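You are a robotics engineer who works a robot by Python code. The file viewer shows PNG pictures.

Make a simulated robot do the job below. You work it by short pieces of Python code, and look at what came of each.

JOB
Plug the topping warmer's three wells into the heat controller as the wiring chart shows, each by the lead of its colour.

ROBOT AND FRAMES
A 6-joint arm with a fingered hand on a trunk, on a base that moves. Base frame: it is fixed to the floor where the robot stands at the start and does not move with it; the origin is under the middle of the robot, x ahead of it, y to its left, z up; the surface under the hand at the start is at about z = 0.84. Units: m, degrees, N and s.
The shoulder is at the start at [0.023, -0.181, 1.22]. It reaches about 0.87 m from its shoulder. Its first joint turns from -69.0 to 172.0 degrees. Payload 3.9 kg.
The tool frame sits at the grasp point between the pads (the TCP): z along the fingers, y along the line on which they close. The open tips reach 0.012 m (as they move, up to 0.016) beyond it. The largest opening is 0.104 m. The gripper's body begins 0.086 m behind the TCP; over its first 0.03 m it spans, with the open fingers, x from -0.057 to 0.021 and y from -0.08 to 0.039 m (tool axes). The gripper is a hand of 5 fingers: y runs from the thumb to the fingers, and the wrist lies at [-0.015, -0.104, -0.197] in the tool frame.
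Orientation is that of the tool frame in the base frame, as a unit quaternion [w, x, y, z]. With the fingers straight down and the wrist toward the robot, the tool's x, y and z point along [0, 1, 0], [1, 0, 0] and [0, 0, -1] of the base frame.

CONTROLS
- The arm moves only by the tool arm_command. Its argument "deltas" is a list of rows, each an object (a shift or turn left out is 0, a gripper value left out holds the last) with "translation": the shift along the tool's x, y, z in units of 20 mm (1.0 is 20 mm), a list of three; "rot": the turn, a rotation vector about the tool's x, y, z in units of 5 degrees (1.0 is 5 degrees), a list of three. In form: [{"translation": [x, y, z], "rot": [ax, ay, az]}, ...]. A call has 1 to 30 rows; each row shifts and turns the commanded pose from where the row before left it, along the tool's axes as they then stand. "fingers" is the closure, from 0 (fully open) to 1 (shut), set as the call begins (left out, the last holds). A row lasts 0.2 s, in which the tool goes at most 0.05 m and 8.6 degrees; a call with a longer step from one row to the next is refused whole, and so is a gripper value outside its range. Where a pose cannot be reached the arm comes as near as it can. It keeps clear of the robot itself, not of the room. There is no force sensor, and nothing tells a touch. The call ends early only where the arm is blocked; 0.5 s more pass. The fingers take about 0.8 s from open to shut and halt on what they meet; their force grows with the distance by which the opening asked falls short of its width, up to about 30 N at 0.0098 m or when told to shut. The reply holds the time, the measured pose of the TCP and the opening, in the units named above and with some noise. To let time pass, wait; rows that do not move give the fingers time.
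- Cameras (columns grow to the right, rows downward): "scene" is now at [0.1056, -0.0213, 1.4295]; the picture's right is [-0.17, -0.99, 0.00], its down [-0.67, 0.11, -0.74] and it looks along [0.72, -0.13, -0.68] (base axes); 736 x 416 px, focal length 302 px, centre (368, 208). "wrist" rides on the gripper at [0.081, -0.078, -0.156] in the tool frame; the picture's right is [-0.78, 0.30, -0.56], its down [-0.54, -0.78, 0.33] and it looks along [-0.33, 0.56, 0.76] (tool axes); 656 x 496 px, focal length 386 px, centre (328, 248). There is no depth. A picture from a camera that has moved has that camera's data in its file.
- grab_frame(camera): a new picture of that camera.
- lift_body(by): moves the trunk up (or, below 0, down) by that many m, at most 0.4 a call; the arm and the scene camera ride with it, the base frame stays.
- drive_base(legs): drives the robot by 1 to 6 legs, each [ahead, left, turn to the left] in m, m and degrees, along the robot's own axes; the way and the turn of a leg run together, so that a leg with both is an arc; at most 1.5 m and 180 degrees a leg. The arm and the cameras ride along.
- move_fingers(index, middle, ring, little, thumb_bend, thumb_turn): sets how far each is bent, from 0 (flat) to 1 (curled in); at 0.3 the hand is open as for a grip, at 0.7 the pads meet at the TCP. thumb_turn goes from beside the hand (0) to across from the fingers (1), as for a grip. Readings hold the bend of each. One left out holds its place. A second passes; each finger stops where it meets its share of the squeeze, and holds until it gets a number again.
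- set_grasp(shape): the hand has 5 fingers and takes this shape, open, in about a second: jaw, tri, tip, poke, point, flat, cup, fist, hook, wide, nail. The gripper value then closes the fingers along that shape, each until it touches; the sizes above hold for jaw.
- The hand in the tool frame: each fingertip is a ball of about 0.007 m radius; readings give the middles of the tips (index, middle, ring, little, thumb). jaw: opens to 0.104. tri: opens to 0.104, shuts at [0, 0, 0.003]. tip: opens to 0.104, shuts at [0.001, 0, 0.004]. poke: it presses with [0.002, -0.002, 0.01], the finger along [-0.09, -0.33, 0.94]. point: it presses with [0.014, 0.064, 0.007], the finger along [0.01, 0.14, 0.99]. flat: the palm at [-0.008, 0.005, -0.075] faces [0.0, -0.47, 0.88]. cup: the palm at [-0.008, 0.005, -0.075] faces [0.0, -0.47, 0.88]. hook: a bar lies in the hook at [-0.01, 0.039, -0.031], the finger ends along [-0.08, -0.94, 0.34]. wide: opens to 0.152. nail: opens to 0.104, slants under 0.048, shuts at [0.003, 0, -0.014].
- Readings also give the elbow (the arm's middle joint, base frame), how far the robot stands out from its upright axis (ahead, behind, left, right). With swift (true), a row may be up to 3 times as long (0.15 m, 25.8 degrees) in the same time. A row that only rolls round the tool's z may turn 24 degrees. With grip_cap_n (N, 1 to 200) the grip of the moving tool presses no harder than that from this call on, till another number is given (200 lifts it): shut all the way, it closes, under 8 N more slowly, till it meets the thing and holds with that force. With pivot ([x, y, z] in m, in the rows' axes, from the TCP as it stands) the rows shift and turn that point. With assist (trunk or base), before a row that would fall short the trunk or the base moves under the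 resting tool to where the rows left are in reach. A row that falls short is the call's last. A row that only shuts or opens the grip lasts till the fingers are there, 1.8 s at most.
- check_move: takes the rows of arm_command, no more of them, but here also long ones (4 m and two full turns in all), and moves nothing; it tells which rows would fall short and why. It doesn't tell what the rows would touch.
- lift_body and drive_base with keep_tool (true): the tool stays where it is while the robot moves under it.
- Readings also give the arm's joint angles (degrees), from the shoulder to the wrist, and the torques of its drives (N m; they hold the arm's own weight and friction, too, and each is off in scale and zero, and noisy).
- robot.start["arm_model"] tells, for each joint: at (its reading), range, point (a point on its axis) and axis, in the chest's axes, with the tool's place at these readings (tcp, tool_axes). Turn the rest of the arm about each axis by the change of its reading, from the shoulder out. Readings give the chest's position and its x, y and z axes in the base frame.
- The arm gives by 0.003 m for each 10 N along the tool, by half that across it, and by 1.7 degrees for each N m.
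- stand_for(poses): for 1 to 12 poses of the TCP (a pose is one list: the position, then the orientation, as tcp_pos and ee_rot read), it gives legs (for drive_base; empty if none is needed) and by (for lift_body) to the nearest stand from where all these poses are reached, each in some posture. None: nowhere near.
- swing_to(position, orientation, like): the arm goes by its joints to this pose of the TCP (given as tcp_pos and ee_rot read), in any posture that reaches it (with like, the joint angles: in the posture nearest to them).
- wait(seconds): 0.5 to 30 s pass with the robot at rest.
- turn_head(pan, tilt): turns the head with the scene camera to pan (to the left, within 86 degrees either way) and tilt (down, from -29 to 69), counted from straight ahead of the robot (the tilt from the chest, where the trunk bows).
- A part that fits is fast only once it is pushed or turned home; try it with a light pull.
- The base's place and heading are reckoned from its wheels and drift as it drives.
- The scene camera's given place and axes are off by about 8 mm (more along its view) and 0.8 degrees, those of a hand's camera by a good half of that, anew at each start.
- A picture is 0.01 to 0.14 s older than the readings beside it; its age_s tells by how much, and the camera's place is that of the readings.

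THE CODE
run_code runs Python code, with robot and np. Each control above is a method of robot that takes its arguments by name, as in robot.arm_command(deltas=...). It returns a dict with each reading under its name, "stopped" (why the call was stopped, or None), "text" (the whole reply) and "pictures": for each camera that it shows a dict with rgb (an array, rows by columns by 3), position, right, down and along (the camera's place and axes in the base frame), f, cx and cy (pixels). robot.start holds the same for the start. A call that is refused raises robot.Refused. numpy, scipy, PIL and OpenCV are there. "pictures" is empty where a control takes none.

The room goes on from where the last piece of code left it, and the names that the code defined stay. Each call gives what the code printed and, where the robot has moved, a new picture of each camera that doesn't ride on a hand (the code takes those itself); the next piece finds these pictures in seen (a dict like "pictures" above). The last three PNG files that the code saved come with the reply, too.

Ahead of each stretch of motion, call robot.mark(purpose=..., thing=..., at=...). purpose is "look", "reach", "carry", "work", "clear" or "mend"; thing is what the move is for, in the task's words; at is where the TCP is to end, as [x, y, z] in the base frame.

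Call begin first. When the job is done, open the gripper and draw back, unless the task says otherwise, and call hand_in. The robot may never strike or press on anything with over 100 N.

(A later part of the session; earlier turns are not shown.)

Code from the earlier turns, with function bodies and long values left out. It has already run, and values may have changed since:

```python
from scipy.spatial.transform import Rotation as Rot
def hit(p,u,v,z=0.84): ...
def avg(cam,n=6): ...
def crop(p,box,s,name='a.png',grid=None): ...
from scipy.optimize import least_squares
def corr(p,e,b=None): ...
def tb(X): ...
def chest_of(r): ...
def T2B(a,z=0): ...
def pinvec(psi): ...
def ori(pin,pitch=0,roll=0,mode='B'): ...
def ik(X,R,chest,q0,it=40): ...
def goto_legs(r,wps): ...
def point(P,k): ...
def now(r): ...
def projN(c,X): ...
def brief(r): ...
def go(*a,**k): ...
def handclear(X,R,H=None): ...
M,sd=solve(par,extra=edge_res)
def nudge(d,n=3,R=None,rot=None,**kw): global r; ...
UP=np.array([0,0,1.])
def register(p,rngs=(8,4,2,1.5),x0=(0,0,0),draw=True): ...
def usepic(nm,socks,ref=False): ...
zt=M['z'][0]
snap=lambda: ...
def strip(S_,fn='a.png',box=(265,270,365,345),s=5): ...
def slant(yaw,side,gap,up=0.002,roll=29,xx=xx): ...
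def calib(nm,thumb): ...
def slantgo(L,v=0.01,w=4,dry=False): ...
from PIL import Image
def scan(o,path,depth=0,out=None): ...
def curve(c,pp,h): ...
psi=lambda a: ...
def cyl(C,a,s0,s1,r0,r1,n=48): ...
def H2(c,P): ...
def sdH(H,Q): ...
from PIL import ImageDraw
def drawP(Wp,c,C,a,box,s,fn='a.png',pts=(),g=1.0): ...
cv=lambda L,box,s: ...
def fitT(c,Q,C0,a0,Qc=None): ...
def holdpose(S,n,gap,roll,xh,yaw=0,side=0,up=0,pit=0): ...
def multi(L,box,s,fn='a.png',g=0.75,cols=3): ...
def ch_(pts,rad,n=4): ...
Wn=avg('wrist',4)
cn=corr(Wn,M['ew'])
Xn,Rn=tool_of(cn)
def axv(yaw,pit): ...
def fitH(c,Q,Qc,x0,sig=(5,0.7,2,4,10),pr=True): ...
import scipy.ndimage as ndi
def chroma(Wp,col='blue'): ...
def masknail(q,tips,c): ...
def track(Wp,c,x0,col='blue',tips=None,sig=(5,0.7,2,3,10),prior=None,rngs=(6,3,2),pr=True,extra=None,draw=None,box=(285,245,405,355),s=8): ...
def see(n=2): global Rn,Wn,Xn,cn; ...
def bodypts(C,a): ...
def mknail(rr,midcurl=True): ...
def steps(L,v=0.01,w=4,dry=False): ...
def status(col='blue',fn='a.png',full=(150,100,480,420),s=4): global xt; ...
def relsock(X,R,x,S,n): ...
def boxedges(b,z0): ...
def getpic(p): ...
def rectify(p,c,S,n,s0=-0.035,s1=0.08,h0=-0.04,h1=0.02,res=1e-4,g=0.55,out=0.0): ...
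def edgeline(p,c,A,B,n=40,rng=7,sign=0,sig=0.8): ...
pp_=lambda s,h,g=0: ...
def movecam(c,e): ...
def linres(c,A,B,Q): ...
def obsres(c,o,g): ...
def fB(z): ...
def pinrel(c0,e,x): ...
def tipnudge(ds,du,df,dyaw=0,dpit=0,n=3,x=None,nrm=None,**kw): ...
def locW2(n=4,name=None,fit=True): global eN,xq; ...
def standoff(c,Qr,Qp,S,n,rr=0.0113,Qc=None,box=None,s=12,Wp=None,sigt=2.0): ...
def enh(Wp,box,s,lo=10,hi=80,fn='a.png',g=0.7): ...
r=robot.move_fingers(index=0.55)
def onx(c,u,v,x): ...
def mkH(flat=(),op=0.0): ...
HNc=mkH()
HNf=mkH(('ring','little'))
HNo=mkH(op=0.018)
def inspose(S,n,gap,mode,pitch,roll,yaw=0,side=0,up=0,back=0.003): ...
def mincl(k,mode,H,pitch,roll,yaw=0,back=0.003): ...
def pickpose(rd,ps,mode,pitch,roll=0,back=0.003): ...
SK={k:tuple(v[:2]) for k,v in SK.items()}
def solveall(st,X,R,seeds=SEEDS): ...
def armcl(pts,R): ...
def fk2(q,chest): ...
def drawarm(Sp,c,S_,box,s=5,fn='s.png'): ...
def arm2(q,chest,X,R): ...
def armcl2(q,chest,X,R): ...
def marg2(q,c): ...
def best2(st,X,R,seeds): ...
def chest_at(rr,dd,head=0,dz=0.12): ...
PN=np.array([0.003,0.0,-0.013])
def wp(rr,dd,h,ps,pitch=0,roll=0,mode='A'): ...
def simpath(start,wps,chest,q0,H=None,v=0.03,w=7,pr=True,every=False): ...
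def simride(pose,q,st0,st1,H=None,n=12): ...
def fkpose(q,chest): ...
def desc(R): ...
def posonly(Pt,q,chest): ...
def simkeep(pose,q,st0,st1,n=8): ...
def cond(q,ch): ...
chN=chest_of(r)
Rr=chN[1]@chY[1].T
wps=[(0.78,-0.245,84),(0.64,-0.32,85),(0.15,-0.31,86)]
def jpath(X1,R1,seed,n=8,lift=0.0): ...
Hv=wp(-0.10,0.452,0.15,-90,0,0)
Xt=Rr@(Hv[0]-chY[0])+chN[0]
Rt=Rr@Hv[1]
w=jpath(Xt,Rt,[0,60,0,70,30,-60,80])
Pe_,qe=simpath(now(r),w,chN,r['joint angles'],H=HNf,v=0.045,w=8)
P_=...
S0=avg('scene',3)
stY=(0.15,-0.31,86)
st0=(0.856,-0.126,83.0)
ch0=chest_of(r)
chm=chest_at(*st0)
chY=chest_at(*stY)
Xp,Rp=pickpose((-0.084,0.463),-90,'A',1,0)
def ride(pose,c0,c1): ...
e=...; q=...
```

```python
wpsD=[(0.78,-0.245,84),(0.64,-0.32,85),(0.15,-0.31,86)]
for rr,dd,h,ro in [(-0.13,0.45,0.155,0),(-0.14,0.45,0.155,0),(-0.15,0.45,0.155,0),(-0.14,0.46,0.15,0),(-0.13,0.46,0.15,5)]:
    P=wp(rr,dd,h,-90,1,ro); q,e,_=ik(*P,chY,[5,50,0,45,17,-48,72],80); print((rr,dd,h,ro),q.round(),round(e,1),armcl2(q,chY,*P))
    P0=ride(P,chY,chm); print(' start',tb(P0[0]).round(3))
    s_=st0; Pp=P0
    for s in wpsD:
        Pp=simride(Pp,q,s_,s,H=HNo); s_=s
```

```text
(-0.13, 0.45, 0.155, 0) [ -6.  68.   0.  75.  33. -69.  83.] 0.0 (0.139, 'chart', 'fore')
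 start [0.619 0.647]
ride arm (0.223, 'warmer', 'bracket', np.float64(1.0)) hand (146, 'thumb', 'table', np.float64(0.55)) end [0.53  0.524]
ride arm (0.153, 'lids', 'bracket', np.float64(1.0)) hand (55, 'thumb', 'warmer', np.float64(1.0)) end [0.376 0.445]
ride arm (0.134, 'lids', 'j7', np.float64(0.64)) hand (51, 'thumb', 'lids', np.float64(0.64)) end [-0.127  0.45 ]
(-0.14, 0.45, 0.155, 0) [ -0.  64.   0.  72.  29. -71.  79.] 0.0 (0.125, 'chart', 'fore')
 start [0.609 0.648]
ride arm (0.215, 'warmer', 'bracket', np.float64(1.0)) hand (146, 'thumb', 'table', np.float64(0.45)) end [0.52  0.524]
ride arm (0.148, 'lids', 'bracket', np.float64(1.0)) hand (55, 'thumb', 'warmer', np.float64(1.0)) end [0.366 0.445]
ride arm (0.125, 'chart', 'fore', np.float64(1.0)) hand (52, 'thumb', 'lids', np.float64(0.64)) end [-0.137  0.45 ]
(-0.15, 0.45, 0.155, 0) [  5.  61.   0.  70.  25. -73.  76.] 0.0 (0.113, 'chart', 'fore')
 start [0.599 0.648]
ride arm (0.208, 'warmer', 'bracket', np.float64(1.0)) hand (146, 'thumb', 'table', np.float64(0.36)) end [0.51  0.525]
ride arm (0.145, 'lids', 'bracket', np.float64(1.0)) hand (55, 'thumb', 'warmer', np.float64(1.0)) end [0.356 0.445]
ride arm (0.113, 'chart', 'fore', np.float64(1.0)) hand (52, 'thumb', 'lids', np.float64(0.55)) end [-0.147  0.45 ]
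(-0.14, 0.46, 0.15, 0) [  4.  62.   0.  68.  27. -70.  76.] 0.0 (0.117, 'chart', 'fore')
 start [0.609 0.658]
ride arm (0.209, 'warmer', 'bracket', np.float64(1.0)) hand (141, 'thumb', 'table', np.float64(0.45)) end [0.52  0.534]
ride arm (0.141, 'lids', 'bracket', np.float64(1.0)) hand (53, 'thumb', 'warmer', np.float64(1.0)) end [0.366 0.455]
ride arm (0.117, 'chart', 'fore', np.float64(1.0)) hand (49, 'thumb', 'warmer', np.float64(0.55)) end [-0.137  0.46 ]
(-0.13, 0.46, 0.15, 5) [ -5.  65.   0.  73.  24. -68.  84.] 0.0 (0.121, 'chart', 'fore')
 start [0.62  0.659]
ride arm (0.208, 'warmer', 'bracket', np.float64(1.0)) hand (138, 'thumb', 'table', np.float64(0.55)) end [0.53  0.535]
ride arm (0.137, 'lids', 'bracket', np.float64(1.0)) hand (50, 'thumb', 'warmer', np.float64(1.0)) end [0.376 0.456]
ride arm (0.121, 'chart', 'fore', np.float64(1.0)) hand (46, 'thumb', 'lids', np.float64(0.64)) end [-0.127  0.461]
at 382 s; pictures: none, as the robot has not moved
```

```python
pose=now(r); q=np.array(r['joint angles'],float)
q1=simkeep(pose,q,st0,wpsD[0]); q2=simkeep(pose,q1,wpsD[0],wpsD[1])
c1=chest_at(*wpsD[1])
PT=wp(-0.14,0.455,0.155,-90,1,0); PT1=ride(PT,chY,c1); print(tb(PT1[0]))
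simpath(pose,[PT1],c1,q2,H=HNf,every=True)
print(psi(pose[1][:,0]))
```

```text
keep arm (0.181, 'warmer', 'j7') end [-11.  59.   0. 108.  47. -32.   7.] 0.0
keep arm (0.144, 'warmer', 'bracket') end [-48.  85.   0.  82.  19.  27.  56.] 76.6
[0.3662 0.4499]
0 [0.34  0.237] 0.168 [-48  85   0  82  19  27  56] (0.144, 'warmer', 'bracket') (70, 'thumb', 'warmer') 76.6
1 [0.341 0.242] 0.167 [-47  85   0  81  18  26  59] (0.145, 'warmer', 'bracket') (69, 'thumb', 'warmer') 77.1
2 [0.342 0.253] 0.166 [-46  84   0  80  14  23  66] (0.146, 'warmer', 'bracket') (67, 'thumb', 'warmer') 78.0
3 [0.344 0.267] 0.164 [-44  84   0  79   7  17  78] (0.147, 'warmer', 'bracket') (66, 'thumb', 'warmer') 79.5
4 [0.346 0.281] 0.163 [-44  85   0  81  -4   6  95] (0.147, 'warmer', 'bracket') (64, 'index', 'lids') 80.9
5 [0.347 0.295] 0.161 [-49  90   0  89 -15 -12 115] (0.143, 'warmer', 'bracket') (55, 'index', 'lids') 91.4
6 [0.349 0.309] 0.159 [-51  93   0  91 -15 -19 122] (0.142, 'warmer', 'bracket') (49, 'index', 'lids') 94.9
7 [0.351 0.322] 0.157 [-52  94   0  92 -10 -23 123] (0.142, 'warmer', 'bracket') (46, 'index', 'lids') 92.9
8 [0.352 0.336] 0.156 [-52  95   0  92  -1 -26 121] (0.143, 'warmer', 'bracket') (46, 'index', 'lids') 86.3
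9 [0.354 0.35 ] 0.154 [-49  94   0  95  14 -31 110] (0.148, 'ctrl', 'bracket') (50, 'index', 'lids') 86.3
10 [0.356 0.364] 0.152 [-46  93   0  95  23 -35 105] (0.153, 'ctrl', 'bracket') (56, 'thumb', 'lids') 79.8
11 [0.357 0.378] 0.151 [-44  92   0  94  30 -38 102] (0.152, 'lids', 'j7') (57, 'thumb', 'lids') 69.8
12 [0.359 0.392] 0.149 [-40  90   0  92  35 -41 100] (0.15, 'lids', 'j7') (57, 'thumb', 'lids') 55.4
13 [0.361 0.406] 0.147 [-19  71   0  88  32 -57  82] (0.147, 'lids', 'j7') (57, 'thumb', 'warmer') 36.3
14 [0.362 0.419] 0.146 [-20  75   0  85  35 -58  87] (0.15, 'lids', 'j7') (56, 'thumb', 'warmer') 18.6
15 [0.364 0.433] 0.144 [-16  73   0  80  35 -61  86] (0.152, 'lids', 'j7') (56, 'thumb', 'warmer') 0.0
16 [0.366 0.444] 0.143 [ -4  66   0  74  31 -69  80] (0.15, 'lids', 'bracket') (58, 'thumb', 'warmer') 0.0
17 [0.366 0.45 ] 0.142 [  2  63   0  71  28 -71  78] (0.147, 'lids', 'bracket') (59, 'thumb', 'warmer') 0.0
n 18 err 94.9 arm (0.142, 'warmer', 'bracket', 6) hand (46, 'index', 'lids', 7) 
 qmin [-52.  63.   0.  71. -15. -71.  56.] qmax [  2.  95.   0.  95.  35.  27. 123.] dq 22.0 end [  2.  63.   0.  71.  28. -71.  78.]
173.94537623453434
at 382 s; pictures: none, as the robot has not moved
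```

```python
cS=corr(S0,M['es'])
for u,v in [(482,183),(546,240),(622,160)]:
    print(tb(hit(cS,u,v,0)).round(2))
ft=hit(cS,482,183,0)
for z in (0.7,0.8,0.9,1.0): print(z,tb(hit(cS,530,52,z)).round(2),tb(hit(cS,567,22,z)).round(2))
PT0=ride(PT,chY,ch0)
W=jpath(*PT0,[0,64,0,72,29,-71,79],n=8,lift=0.06)
simpath(pose,W,ch0,q,H=HNf,every=True)
go(W,v=0.045,w=8,dry=True)
```

```text
[0.2  1.38]
[0.72 1.3 ]
[0.7  2.32]
0.7 [0.02 1.73] [-0.06  2.26]
0.8 [0.11 1.52] [0.04 1.98]
0.9 [0.2 1.3] [0.15 1.7 ]
1.0 [0.3  1.09] [0.25 1.43]
goal q [  2.  63.   0.  71.  28. -71.  78.] 0.0
0 [0.34  0.237] 0.168 [ 12  20   0 107  25 -60  -9] (0.181, 'warmer', 'j7') (70, 'thumb', 'warmer') 0.1
1 [0.345 0.246] 0.165 [ 12  21   0 107  25 -61  -7] (0.182, 'warmer', 'j7') (67, 'thumb', 'warmer') 0.0
2 [0.355 0.265] 0.16 [ 12  24   0 106  26 -63  -1] (0.184, 'warmer', 'j7') (65, 'thumb', 'warmer') 0.0
3 [0.368 0.289] 0.156 [ 12  28   0 105  26 -66   5] (0.187, 'warmer', 'j7') (64, 'index', 'lids') 0.0
4 [0.382 0.314] 0.152 [ 11  32   0 104  27 -68  12] (0.191, 'warmer', 'j7') (57, 'index', 'lids') 0.0
5 [0.397 0.339] 0.149 [ 11  35   0 102  28 -69  17] (0.196, 'warmer', 'j7') (64, 'index', 'lids') 0.0
6 [0.412 0.364] 0.147 [ 10  39   0 101  29 -70  23] (0.2, 'warmer', 'j7') (65, 'index', 'warmer') 0.0
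7 [0.427 0.388] 0.145 [  9  42   0 100  30 -71  28] (0.205, 'warmer', 'j7') (68, 'index', 'warmer') 0.0
8 [0.442 0.413] 0.143 [  8  46   0  98  31 -72  34] (0.21, 'warmer', 'j7') (78, 'index', 'warmer') 0.0
9 [0.458 0.437] 0.141 [  7  49   0  96  32 -72  39] (0.216, 'warmer', 'j7') (96, 'index', 'warmer') 0.0
10 [0.474 0.461] 0.14 [  6  51   0  94  32 -72  44] (0.224, 'warmer', 'j7') (119, 'index', 'warmer') 0.0
11 [0.489 0.485] 0.138 [  5  54   0  92  33 -72  48] (0.233, 'warmer', 'j7') (142, 'ring', 'table') 0.0
12 [0.506 0.509] 0.136 [  3  56   0  90  33 -72  53] (0.244, 'warmer', 'j7') (141, 'index', 'table') 0.0
13 [0.522 0.533] 0.135 [  2  58   0  87  33 -72  57] (0.254, 'warmer', 'bracket') (140, 'index', 'table') 0.0
14 [0.538 0.557] 0.135 [  2  60   0  84  33 -72  61] (0.258, 'warmer', 'bracket') (139, 'index', 'table') 0.0
15 [0.555 0.58 ] 0.135 [  1  61   0  82  32 -71  65] (0.261, 'table', 'j7') (140, 'index', 'table') 0.0
16 [0.572 0.603] 0.135 [  1  62   0  78  31 -71  69] (0.262, 'table', 'j7') (142, 'index', 'table') 0.0
17 [0.59  0.626] 0.137 [  1  63   0  75  30 -71  73] (0.264, 'table', 'j7') (146, 'thumb', 'table') 0.0
18 [0.604 0.645] 0.14 [  1  63   0  72  29 -71  76] (0.267, 'table', 'j7') (152, 'thumb', 'table') 0.0
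19 [0.611 0.654] 0.142 [  2  63   0  71  28 -71  78] (0.269, 'table', 'j7') (156, 'thumb', 'table') 0.0
n 20 err 0.1 arm (0.181, 'warmer', 'j7', 0) hand (57, 'index', 'lids', 4) 
 qmin [  1.  20.   0.  71.  25. -72.  -9.] qmax [ 12.  63.   0. 107.  33. -60.  78.] dq 6.0 end [  2.  63.   0.  71.  28. -71.  78.]
rows 16 ikerr 0.1 arm (0.173, 'warmer', 'wrist', 0) hand (0.058, 'lids', 'index', 4) 
 qmin [  1.  20.   0.  71.  25. -72.  -9.] qmax [ 12.  63.   0. 107.  33. -60.  78.] dqmax 7.0
every row is in reach
at 382 s; pictures: scene
```

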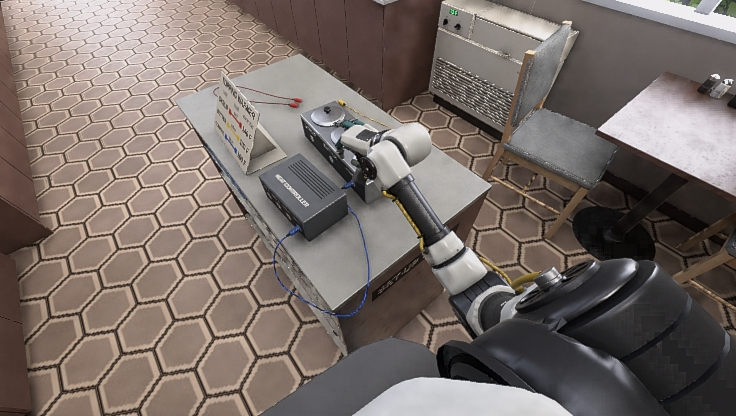

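```python
robot.mark(purpose='reach',thing='yellow lead (BUTTER plug)',at=[float(x) for x in PT[0]])
go(W,v=0.045,w=8,fingers=0.5)
print(r['fingertips'],r['opening'],r['shape'],r['bend'],r['stands out'])
legs,cend=goto_legs(r,wpsD); print(legs)
```

```text
rows 16 ikerr 0.1 arm (0.173, 'warmer', 'wrist', 0) hand (0.058, 'lids', 'index', 4) 
 qmin [  1.  20.   0.  71.  25. -72.  -9.] qmax [ 12.  63.   0. 107.  33. -60.  78.] dqmax 7.0
{'stopped': None, 'time_s': 387.0, 'tcp_pos': [0.4526, 0.4738, 0.9874], 'ee_rot': [-0.007, -0.587, 0.81, -0.003], 'opening': 0.0526, 'bend': [0.57, 0.93, 0.95, 0.96, 0.38, 1.0], 'joint angles': [-1.8, 65.7, 0.0, 74.6, 29.8, -72.0, 81.0], 'joint torques': [5.62, 18.4, 0.09, 1.82, -1.31, 0.18, 0.06], 'chest position': [1.2716, 0.5385, 1.3414]}
!! ["joints allow a turn about the tool's z of: [50.0, -10.0]"]
 err mm [ 1.7 -1.8  3.2] deg [0.2  0.14 0.06]
[[0.0002, 0.0329, -0.0112], [-0.0091, -0.0043, -0.0477], [-0.0249, -0.0074, -0.0544], [-0.0358, -0.0078, -0.0624], [-0.0001, -0.034, -0.0117]] 0.0526 nail [0.57, 0.93, 0.95, 0.96, 0.38, 1.0] [0.363, 0.308, 0.284, 0.808]
[[0.061636632809822796, 0.12694884746873106, 1.1321021245539669], [0.13216871386319193, 0.08807423809891177, 1.0], [0.48928029460040207, 0.028476144998345356, 1.0]]
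at 387 s; pictures: scene
```

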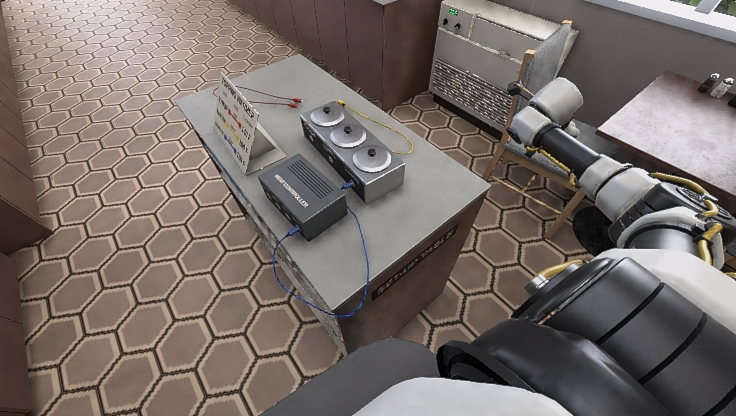

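```python
r=robot.drive_base(legs=legs); brief(r); print(r['text'][:600])
def stand(r):
    p_=r['robot x, y, heading']; return (*tb(np.array([p_[0],p_[1],0])).round(3),round((p_[2]-M['t'][2]-180+180)%360-180,1))
print(stand(r), tb(now(r)[0]))
r=robot.turn_head(pan=-68,tilt=45)
S0=avg('scene',4); crop(S0,(0,0,736,416),2,'s.png'); see(3); crop(Wn,(0,0,656,496),1.5,'a.png')
```

```text
{'stopped': None, 'time_s': 393.2, 'tcp_pos': [0.449, -0.3039, 0.9875], 'ee_rot': [-0.008, -0.608, 0.794, -0.003], 'opening': 0.0526, 'bend': [0.57, 0.93, 0.95, 0.96, 0.38, 1.0], 'joint angles': [-1.7, 65.6, 0.0, 74.6, 29.7, -72.1, 80.9], 'joint torques': [6.24, 17.81, 0.13, 1.5, -1.44, 0.19, 0.01], 'chest position': [1.2626, -0.1941, 1.3415]}
time_s: 393.2
tcp_pos: [0.449, -0.3039, 0.9875]
ee_rot: [-0.008, -0.608, 0.794, -0.003]
opening: 0.0526
shape: nail
bend: [0.57, 0.93, 0.95, 0.96, 0.38, 1.0]
fingertips: [[0.0002, 0.0329, -0.0112], [-0.0091, -0.0043, -0.0477], [-0.0249, -0.0074, -0.0544], [-0.0358, -0.0078, -0.0624], [-0.0001, -0.034, -0.0117]]
joint angles: [-1.7, 65.6, 0.0, 74.6, 29.7, -72.1, 80.9]
joint torques: [6.24, 17.81, 0.13, 1.5, -1.44, 0.19, 0.01]
elbow: [0.7901, -0.102, 1.2017]
trunk travel left (down, up): [-0.445, 0.012]
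robot x, y, heading: [1.2567, -0.2254, -108.6]
stands out: [0.363, 0.324, 0.284, 0.808]
chest
(np.float64(0.143), np.float64(-0.307), np.float64(86.5)) [-0.1424  0.4528]
at 395 s; pictures: scene, s.png, a.png
```

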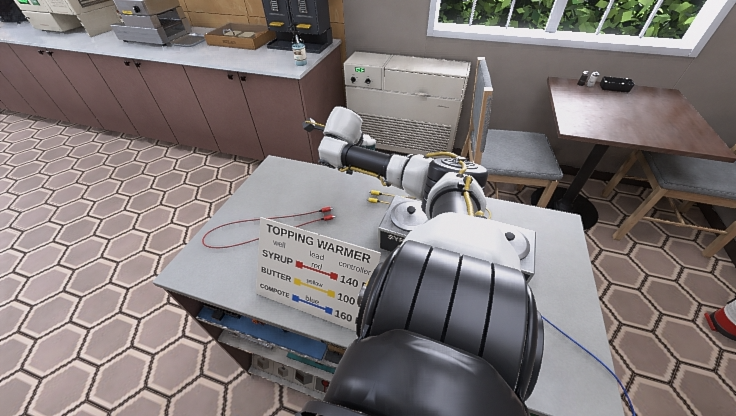

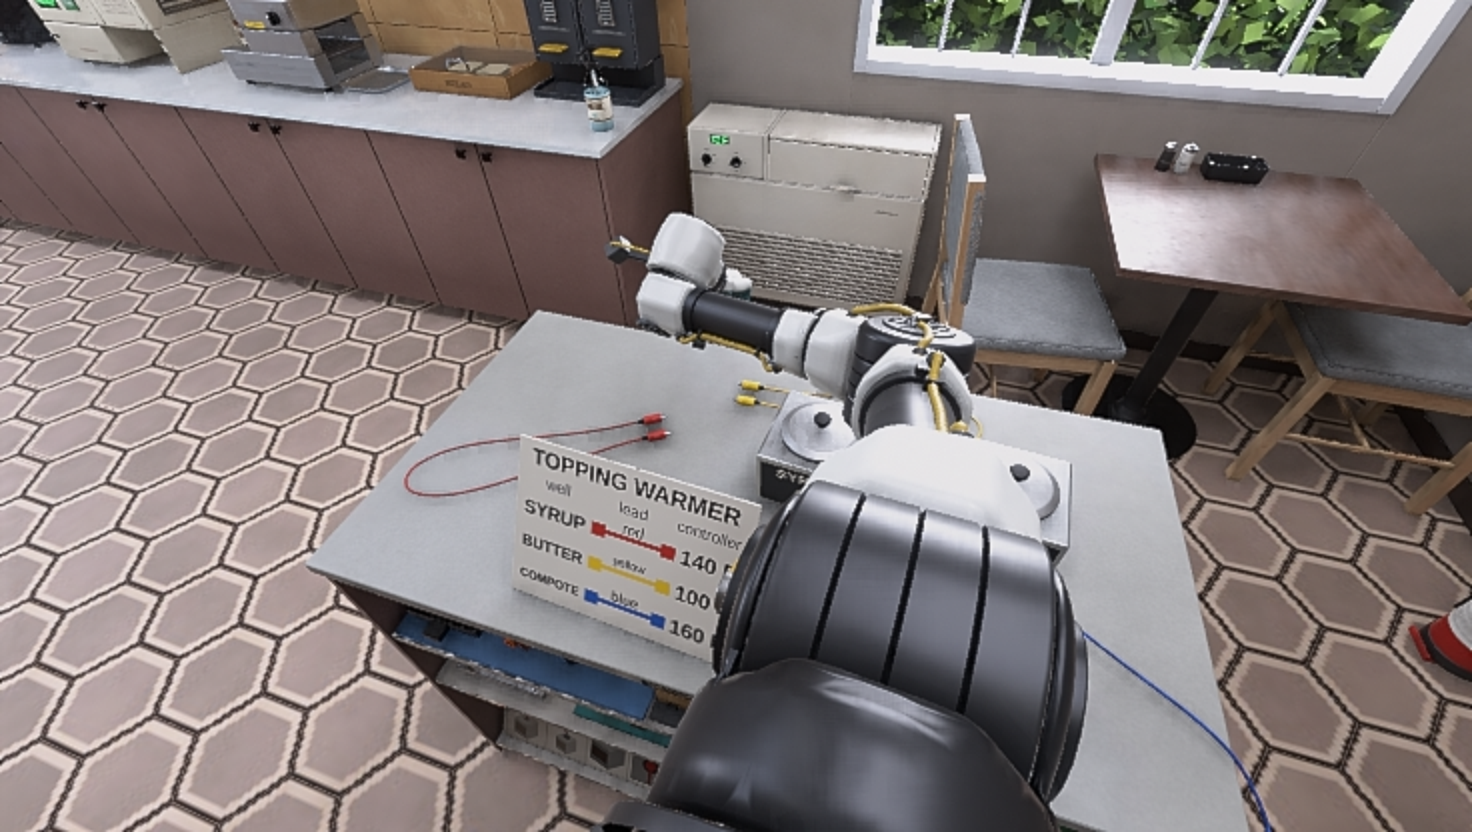

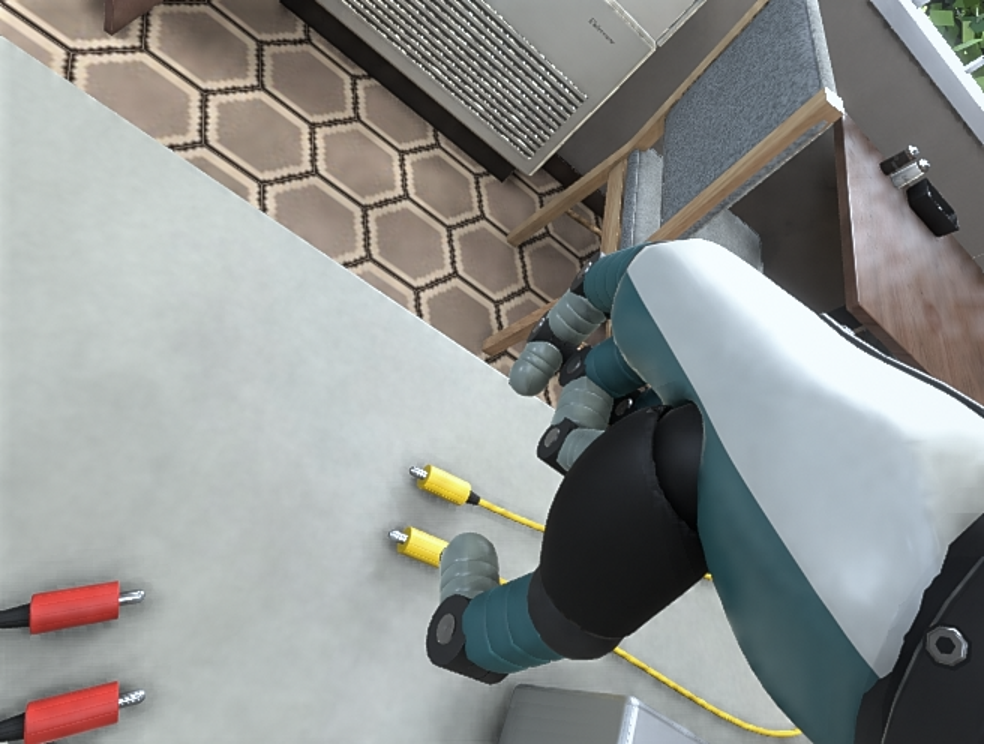

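```python
def lying(Wp,c,col,uv,ps0,tips=None,rngs=(8,4,2),draw=None,s=8,mask=None,pr=True):
    ch=chroma(Wp,col); C0=hit(c,uv[0],uv[1],zt+0.0075); x=np.array([C0[0]*1000,C0[1]*1000,ps0]); un=lambda x:(np.array([x[0]/1000,x[1]/1000,zt+0.0074]),pinvec(x[2]))
    for rg in rngs:
        C,a=un(x); H=H2(c,bodypts(C,a)); Hc=H2(c,cyl(C,a,-0.0235,-0.01375,0.0035,0.0055)); Hp=H2(c,cyl(C,a,0.01375,0.02175,0.0025,0.0025))
        Hh=np.vstack([H,H[:1]]); L=np.r_[0,np.cumsum(np.linalg.norm(np.diff(Hh,axis=0),axis=1))]; t=np.arange(0,L[-1],1.5)
        f=lambda t:np.c_[np.interp(t%L[-1],L,Hh[:,0]),np.interp(t%L[-1],L,Hh[:,1])]
        p=f(t); tg=f(t+1)-f(t-1); n=np.c_[tg[:,1],-tg[:,0]]; n/=np.linalg.norm(n,axis=1)[:,None]; n*=np.sign(((p-H.mean(0))*n).sum(1))[:,None]
        ok=(sdH(Hc,p)>2.0)&(sdH(Hp,p)>1.5)
        if tips is not None: ok&=~masknail(p,tips,c)
        if mask is not None: ok&=~mask(p)
        Q=[]; ss=np.arange(-rg-3,rg+3.01,0.25)
        for pi,ni in zip(p[ok],n[ok]):
            v=ndi.map_coordinates(ch,(pi+ss[:,None]*ni).T[::-1],order=1); hi,lo=v[:len(v)//2].max(),v[len(v)//2:].min()
            if hi-lo<25: continue
            j=np.where((v[:-1]>=(hi+lo)/2)&(v[1:]<(hi+lo)/2))[0]
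            if len(j)==0: continue
            j=j[-1]; sj=ss[j]+0.25*(v[j]-(hi+lo)/2)/(v[j]-v[j+1])
            if abs(sj)<=rg: Q.append(pi+sj*ni)
        Q=np.array(Q); x0=x.copy()
        S_=least_squares(lambda x:np.r_[(sdH(H2(c,bodypts(*un(x))),Q)+0.15)/0.6,(x-x0)/np.array([20,20,20])],x+1e-3,loss='soft_l1'); x=S_.x
    C,a=un(x)
    if pr: print(col,'tb',tb(C).round(4),'psi %.1f'%x[2],'n',len(Q),'rms %.2f'%np.sqrt(np.mean((S_.fun[:-3]*0.6)**2)))
    if draw:
        u=projN(c,C[None])[0].astype(int); drawP(Wp,c,C,a,(u[0]-45,u[1]-35,u[0]+45,u[1]+35),s,fn=draw,pts=Q)
    return C,a
Y2=lying(Wn,cn,'yellow',(296,323),-90,draw='a.png')
Y1=lying(Wn,cn,'yellow',(285,365),-90,mask=lambda p:p[:,0]>290,draw='b.png')
R2=lying(Wn,cn,'red',(50,405),60,draw='c.png'); R1=lying(Wn,cn,'red',(48,473),60)
b_=register(S0)
```

```text
yellow tb [-0.0959  0.5009] psi -95.0 n 46 rms 0.76
yellow tb [-0.0928  0.4641] psi -95.7 n 37 rms 0.15
red tb [-0.2232  0.3798] psi 57.0 n 87 rms 0.27
red tb [-0.2027  0.3484] psi 56.9 n 90 rms 0.26
offset [-0.2  -4.89 -0.12 -0.15  0.53 -0.01] inliers 144/234 med 0.24
at 395 s; pictures: b.png, c.png, s.png
```

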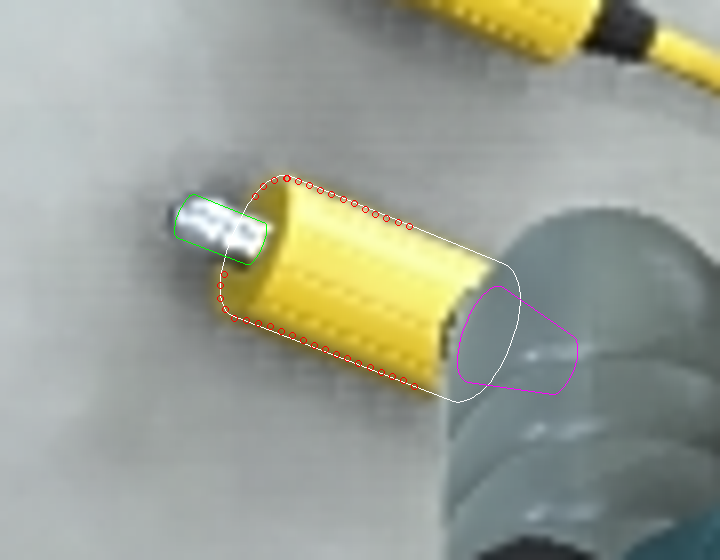

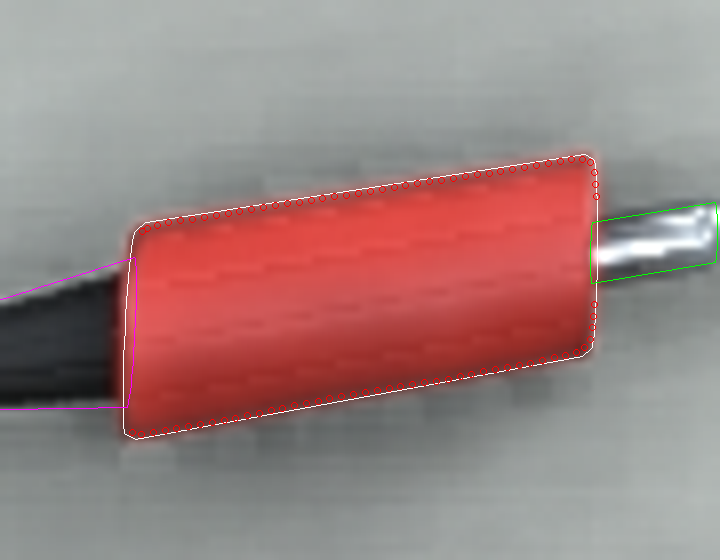

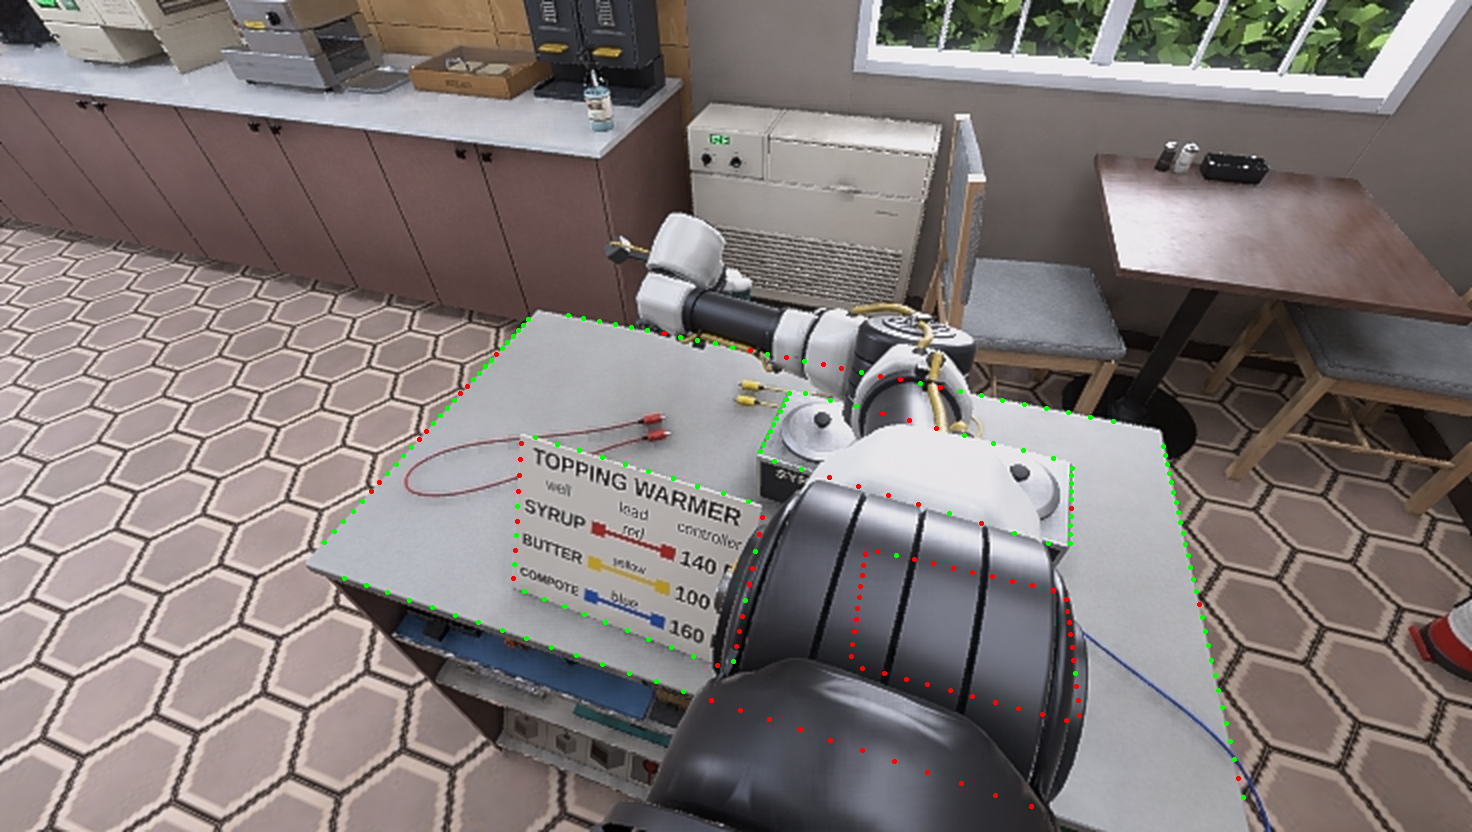

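```python
box=(320,160,420,280); s=8
im=Image.fromarray((255*(Wn['rgb']/255.)**0.7).astype(np.uint8)).crop(box).resize((800,960),Image.BICUBIC); d=ImageDraw.Draw(im)
f=lambda P:[((u-box[0]+.5)*s,(v-box[1]+.5)*s) for u,v in projN(cn,np.array(P)@Rn.T+Xn)]
for y in np.arange(0.02,0.071,0.01):
    q=f([[0.001,y,0.0],[0.001,y,-0.06]]); d.line(q,fill='red'); d.text(q[0],'y%d'%round(y*1000),fill='red')
for z in np.arange(-0.06,0.001,0.01):
    q=f([[0.001,0.02,z],[0.001,0.07,z]]); d.line(q,fill='yellow'); d.text(q[0],'z%d'%round(z*1000),fill='yellow')
u,v=f([r['fingertips'][0]])[0]; d.ellipse((u-5,v-5,u+5,v+5),fill='lime')
im.save('a.png')
print(r['bend'],r['fingertips'])
```

```text
[0.57, 0.93, 0.95, 0.96, 0.38, 1.0] [[0.0002, 0.0329, -0.0112], [-0.0091, -0.0043, -0.0477], [-0.0249, -0.0074, -0.0544], [-0.0358, -0.0078, -0.0624], [-0.0001, -0.034, -0.0117]]
at 395 s; pictures: a.png
```

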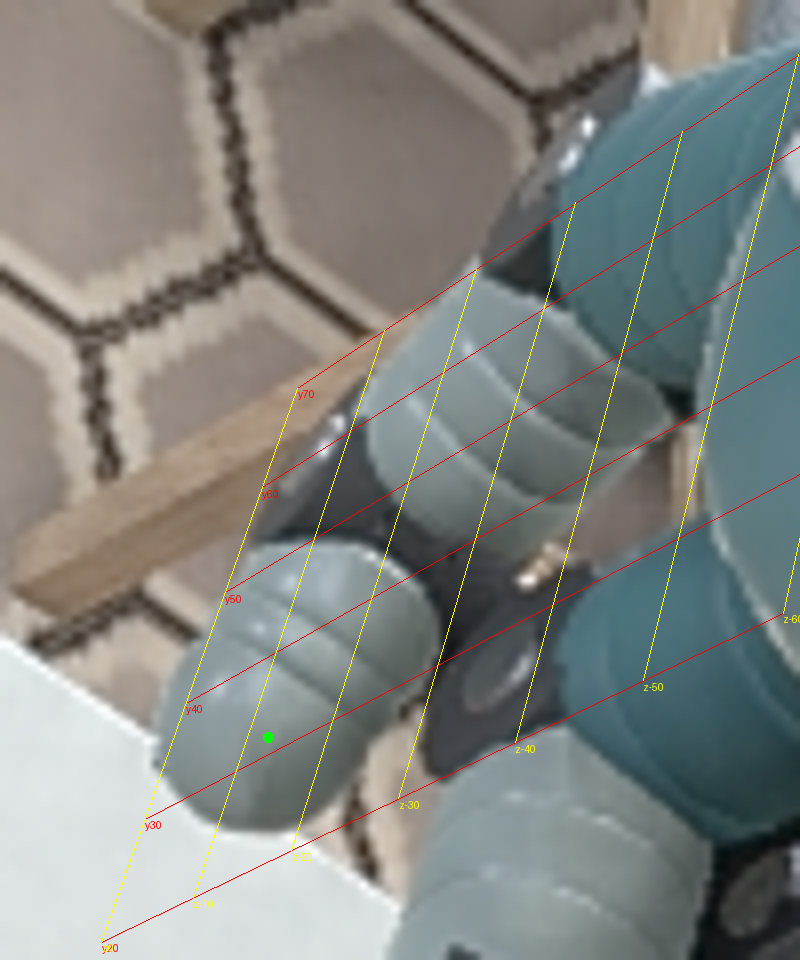

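```python
S,n=SK['ws1']
for roll in (-9,0):
  for pit in (-6,-3,0,3,6):
    o=[]
    for gap in (0.003,0,-0.004,-0.008):
        X,R=inspose(S,n,gap,'A',pit,roll,yaw=0,back=0.002); h=handclear(X,R,HNc)
        w_=min([(v[1],k) for k,v in h.items() if v[0] in('warmer','lids')],default=None); c_=min([(v[1],k) for k,v in h.items() if v[0]=='ctrl'],default=None)
        o.append((w_,c_))
    print(roll,pit,o)
print(np.round(HNc[0][[i for i,n in enumerate(HNc[1]) if n in('palm','flange','camera')]]*1000).astype(int).tolist())
```

```text
-9 -6 [((5, 'thumb'), (5, 'little')), ((2, 'thumb'), (8, 'little')), ((-2, 'thumb'), (12, 'little')), ((-6, 'thumb'), (16, 'little'))]
-9 -3 [((7, 'thumb'), (3, 'little')), ((4, 'thumb'), (6, 'little')), ((0, 'thumb'), (10, 'little')), ((-4, 'thumb'), (14, 'little'))]
-9 0 [((10, 'thumb'), (0, 'little')), ((7, 'thumb'), (3, 'little')), ((3, 'thumb'), (7, 'little')), ((-1, 'thumb'), (11, 'little'))]
-9 3 [((12, 'thumb'), (-3, 'little')), ((9, 'thumb'), (-1, 'little')), ((5, 'thumb'), (3, 'little')), ((1, 'thumb'), (6, 'palm'))]
-9 6 [((15, 'thumb'), (-7, 'little')), ((12, 'thumb'), (-4, 'little')), ((8, 'thumb'), (-1, 'little')), ((4, 'thumb'), (2, 'palm'))]
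0 -6 [((4, 'thumb'), (6, 'little')), ((1, 'thumb'), (9, 'little')), ((-3, 'thumb'), (13, 'little')), ((-6, 'thumb'), (17, 'little'))]
0 -3 [((7, 'thumb'), (4, 'little')), ((4, 'thumb'), (7, 'little')), ((0, 'thumb'), (11, 'little')), ((-4, 'thumb'), (15, 'little'))]
0 0 [((10, 'thumb'), (1, 'little')), ((7, 'thumb'), (4, 'little')), ((3, 'thumb'), (8, 'little')), ((-1, 'thumb'), (12, 'little'))]
0 3 [((12, 'thumb'), (-2, 'little')), ((9, 'thumb'), (1, 'little')), ((5, 'thumb'), (5, 'little')), ((1, 'thumb'), (9, 'little'))]
0 6 [((15, 'thumb'), (-5, 'little')), ((12, 'thumb'), (-2, 'little')), ((8, 'thumb'), (1, 'little')), ((4, 'thumb'), (4, 'palm'))]
[[-44, 12, -87, 14], [-44, -1, -94, 14], [-44, -13, -101, 15], [-44, -26, -107, 15], [-44, -38, -114, 15], [-44, -51, -121, 16], [-44, -63, -127, 16], [-27, 12, -87, 14], [-27, -1, -94, 14], [-27, -13, -101, 15], [-27, -26, -107, 15], [-27, -38, -114, 15], [-27, -51, -121, 16], [-27, -63, -127, 16], [-10, 12, -87, 14], [-10, -1, -94, 14], [-10, -13, -101, 15], [-10, -26, -107, 15], [-10, -38, -114, 15], [-10, -51, -121, 16], [-10, -63, -127, 16], [7, 12, -87, 14], [7, -1, -94, 14], [7, -13, -101, 15], [7, -26, -107, 15], [7, -38, -114, 15], [7, -51, -121, 16], [7, -63, -127, 16], [86, -86, -167, 30], [-15, -60, -140, 34]]
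at 395 s; pictures: none, as the robot has not moved
```

```python
C1,a1=Y1; C2,a2=Y2
Rp=ori(pinvec(-95.5),3,0,'A'); ey=Rp[:,1]
print('sep',(C2-C1)@ey,(C2-C1)@a1)
tipI=np.array([0.003,0.0435,0.003])
Pm=(C1+C2)/2-a1*0.002; Pm[2]=zt+0.0085
Xh=Pm+UP*0.03-Rp@tipI
ch0=chest_of(r); q=np.array(r['joint angles'],float)
X0,R0=now(r)
mid=(X0*0.55+Xh*0.45); mid=T2B((tb(X0)[0]*0.75+tb(Xh)[0]*0.25,tb(mid)[1]),mid[2])
W=[(mid,Rot.from_matrix([R0,Rp]).mean().as_matrix()),(Xh,Rp)]
simpath(now(r),W,ch0,q,H=mkH(op=0.06),every=True)
go(W,v=0.03,dry=True)
```

```text
sep 0.036992201088321124 -0.0005667511021642959
0 [-0.142  0.453] 0.145 [  1  64   0  72  28 -72  79] (0.127, 'chart', 'fore') (139, 'little', 'warmer') 0.0
1 [-0.14   0.452] 0.136 [ -1  64   0  72  28 -70  79] (0.122, 'chart', 'fore') (131, 'little', 'warmer') 0.0
2 [-0.136  0.45 ] 0.119 [ -3  63   0  72  28 -67  80] (0.114, 'chart', 'fore') (115, 'little', 'warmer') 0.0
3 [-0.128  0.447] 0.098 [ -6  63   0  72  28 -63  81] (0.106, 'chart', 'fore') (96, 'little', 'warmer') 0.0
4 [-0.118  0.444] 0.079 [ -9  62   0  72  28 -60  83] (0.1, 'chart', 'fore') (78, 'little', 'warmer') 0.0
5 [-0.104  0.442] 0.061 [-13  62   0  72  27 -56  85] (0.099, 'chart', 'fore') (59, 'little', 'warmer') 0.0
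6 [-0.092  0.44 ] 0.048 [-17  62   0  72  27 -53  87] (0.086, 'warmer', 'bracket') (44, 'little', 'warmer') 0.0
7 [-0.085  0.44 ] 0.041 [-19  62   0  72  27 -51  88] (0.077, 'warmer', 'bracket') (37, 'little', 'warmer') 0.0
n 8 err 0.0 arm (0.077, 'warmer', 'bracket', 7) hand (37, 'little', 'warmer', 7) 
 qmin [-19.  62.   0.  72.  27. -72.  79.] qmax [  1.  64.   0.  72.  28. -51.  88.] dq 4.0 end [-19.  62.   0.  72.  27. -51.  88.]
rows 7 ikerr 0.0 arm (0.071, 'warmer', 'wrist', 7) hand (0.043, 'warmer', 'palm', 7) 
 qmin [-19.  62.   0.  72.  27. -72.  79.] qmax [  1.  64.   0.  72.  28. -51.  88.] dqmax 4.0
every row is in reach
at 395 s; pictures: scene
```

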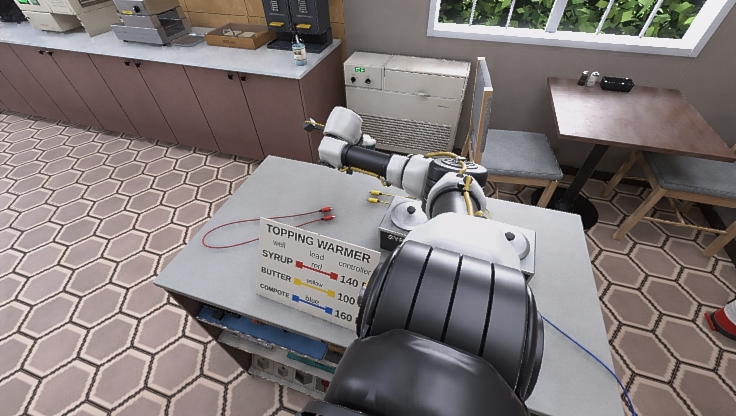

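```python
robot.mark(purpose='reach',thing='yellow lead (BUTTER plug)',at=[float(x) for x in Xh])
go(W,v=0.03,fingers=0.3)
print(r['fingertips'],r['opening'],r['bend'])
see(3); crop(Wn,(0,0,656,496),1.5,'b.png')
u1=projN(cn,np.array([C1,C2])); print(u1)
Y2=lying(Wn,cn,'yellow',u1[1],-95,tips=r['fingertips'],draw='a.png')
Y1=lying(Wn,cn,'yellow',u1[0],-95,tips=r['fingertips'],draw='c.png')
```

```text
rows 7 ikerr 0.0 arm (0.071, 'warmer', 'wrist', 7) hand (0.043, 'warmer', 'palm', 7) 
 qmin [-19.  62.   0.  72.  27. -72.  79.] qmax [  1.  64.   0.  72.  28. -51.  88.] dqmax 4.0
{'stopped': None, 'time_s': 397.0, 'tcp_pos': [0.475, -0.251, 0.8852], 'ee_rot': [-0.017, -0.646, 0.763, -0.017], 'opening': 0.0731, 'bend': [0.41, 0.93, 0.95, 0.96, 0.42, 1.0], 'joint angles': [-20.3, 63.5, 0.0, 73.5, 27.9, -51.3, 88.8], 'joint torques': [3.68, 16.37, 0.16, 0.69, -1.1, 0.02, -0.01], 'chest position': [1.2626, -0.1933, 1.3414]}
!! ["joints allow a turn about the tool's z of: [60.0, -40.0]"]
 err mm [-1.6  0.9  1.6] deg [ 0.21 -0.27  0.08]
[[0.0005, 0.0431, 0.004], [-0.0091, -0.0043, -0.0477], [-0.0249, -0.0074, -0.0544], [-0.0358, -0.0078, -0.0624], [-0.0003, -0.0441, 0.004]] 0.0731 [0.41, 0.93, 0.95, 0.96, 0.42, 1.0]
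[[295.9086 284.8116]
 [316.2086 237.1933]]
yellow tb [-0.0949  0.5012] psi -96.8 n 58 rms 0.52
yellow tb [-0.0919  0.4639] psi -94.9 n 71 rms 0.34
at 397 s; pictures: scene, b.png, a.png, c.png
```

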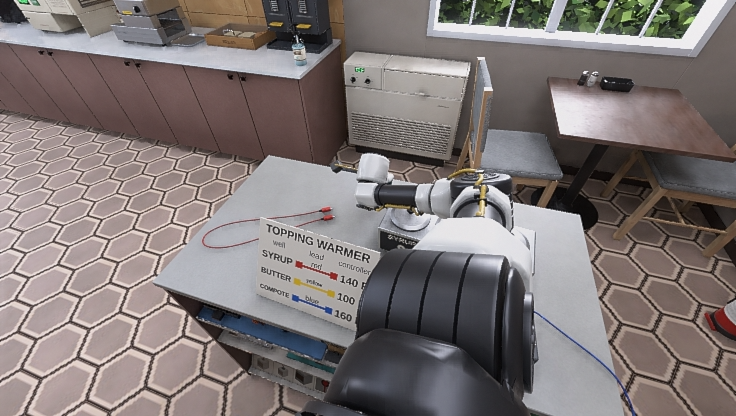

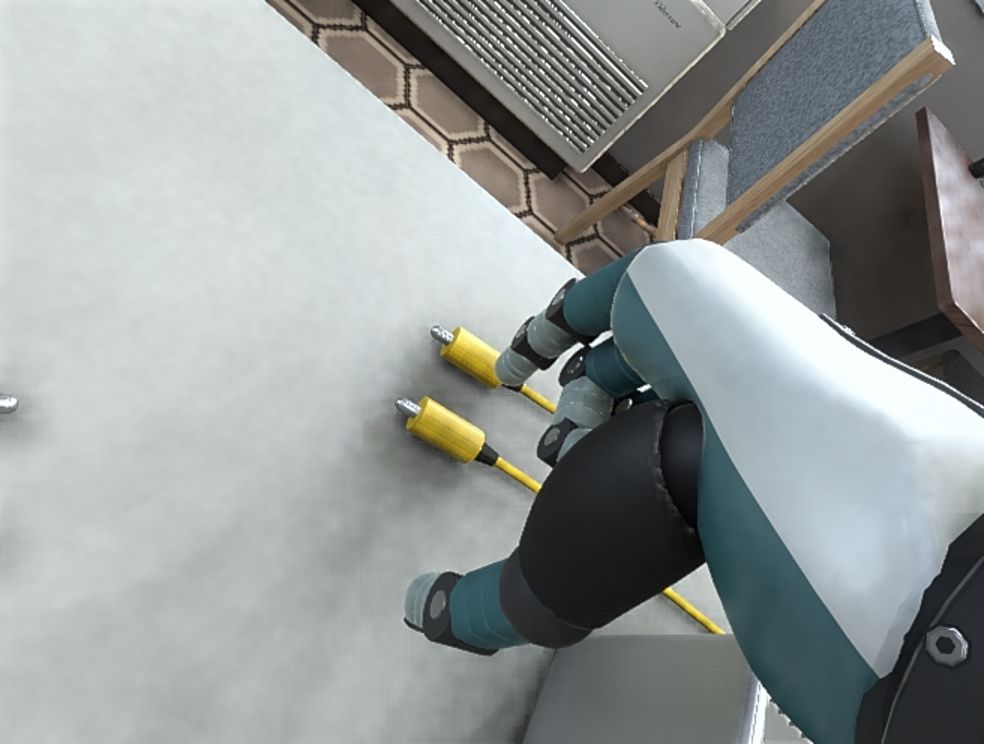

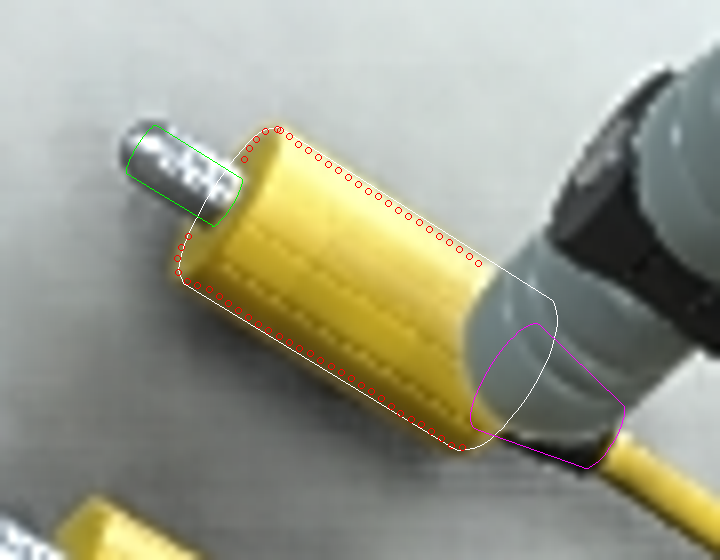

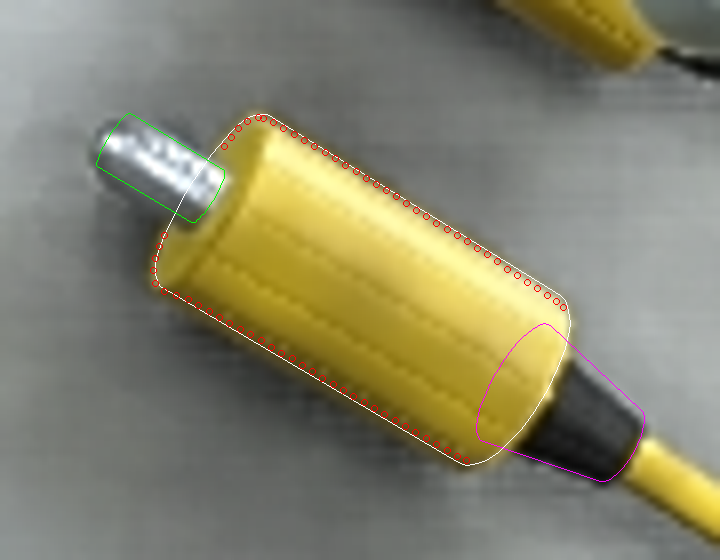

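```python
C1,a1=Y1; C2,a2=Y2
tipI=np.array(r['fingertips'][0]); Pm=(C1+C2)/2-a1*0.0025-ey*0.0005; Pm[2]=0.8520
Xd=Pm-Rp@tipI
print('now off',((Xd-Xn)*1000).round(1))
robot.mark(purpose='work',thing='yellow lead (ease its other plug aside)',at=[float(x) for x in Xd+ey*0.022])
X0,R0=now(r)
go([(Xd+UP*0.016,Rp),(Xd,Rp)],v=0.012,smooth=False)
see(2); crop(Wn,(230,170,430,370),4,'a.png'); print(r['fingertips'][0],r['fingertips'][4])
```

```text
now off [  1.3  -2.5 -27.4]
rows 3 ikerr 0.0 arm (0.047, 'warmer', 'wrist', 3) hand (0.018, 'table', 'thumb', 3) 
 qmin [-19.  56.   0.  66.  22. -51.  82.] qmax [-12.  62.   0.  72.  28. -50.  87.] dqmax 2.0
{'stopped': None, 'time_s': 398.0, 'tcp_pos': [0.48, -0.2556, 0.8553], 'ee_rot': [-0.022, -0.646, 0.763, -0.02], 'opening': 0.0731, 'bend': [0.41, 0.93, 0.95, 0.96, 0.42, 1.0], 'joint angles': [-14.2, 56.7, 0.0, 68.2, 22.4, -49.8, 84.9], 'joint torques': [3.53, 16.76, 0.36, 1.48, -1.25, 0.09, 0.04], 'chest position': [1.2626, -0.1934, 1.3414]}
!! ["joints allow a turn about the tool's z of: [50.0, -40.0]"]
 err mm [ 3.5 -2.7 -0.7] deg [-0.42 -0.05  0.08]
[0.0005, 0.0431, 0.004] [-0.0003, -0.0441, 0.004]
at 398 s; pictures: scene, a.png
```

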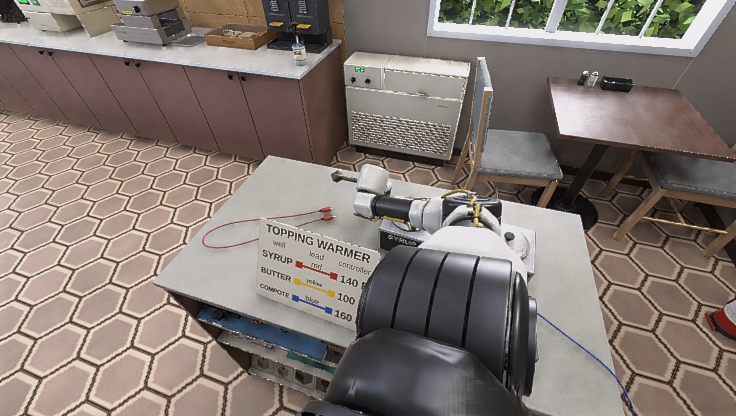

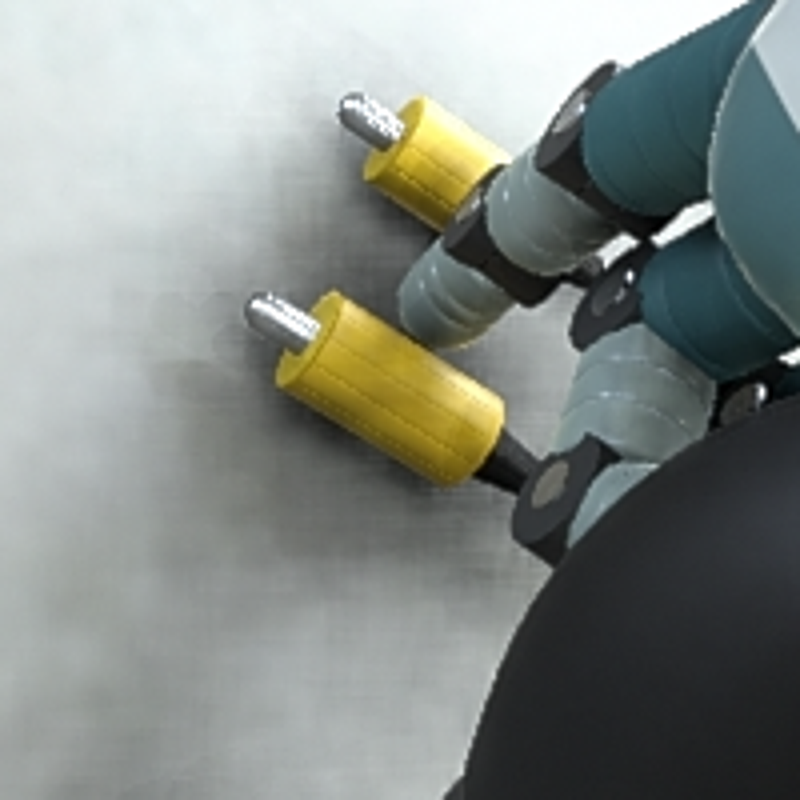

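```python
Y1=lying(Wn,cn,'yellow',projN(cn,C1[None])[0],-95,tips=r['fingertips']); C1,a1=Y1
tI=Xn+Rn@np.array(r['fingertips'][0]); print('tip rel y1: lat %.1f ax %.1f h %.1f'%((tI-C1)@ey*1000,(tI-C1)@a1*1000,(tI[2]-zt)*1000))
dlat=0.042-(tI-C1)@ey
nudge(ey*dlat+UP*0.0005-a1*0.001,n=5)
see(2); crop(Wn,(200,150,450,400),3.5,'a.png')
Y1=lying(Wn,cn,'yellow',projN(cn,C1[None])[0],-95,tips=r['fingertips']); C1,a1=Y1
tI=Xn+Rn@np.array(r['fingertips'][0]); print('tip rel y1: lat %.1f ax %.1f h %.1f'%((tI-C1)@ey*1000,(tI-C1)@a1*1000,(tI[2]-zt)*1000))
```

```text
yellow tb [-0.0911  0.4631] psi -95.4 n 65 rms 0.34
tip rel y1: lat 15.8 ax -2.8 h 8.5
399.5 None 0.0731 [4.44, 17.29, 0.14, 1.53, -1.25, 0.33, -0.02] [0.0005, 0.0431, 0.004] [-0.0003, -0.0441, 0.004] []
yellow tb [-0.0916  0.463 ] psi -95.8 n 86 rms 0.28
tip rel y1: lat 43.6 ax -4.2 h 8.1
at 400 s; pictures: scene, a.png
```

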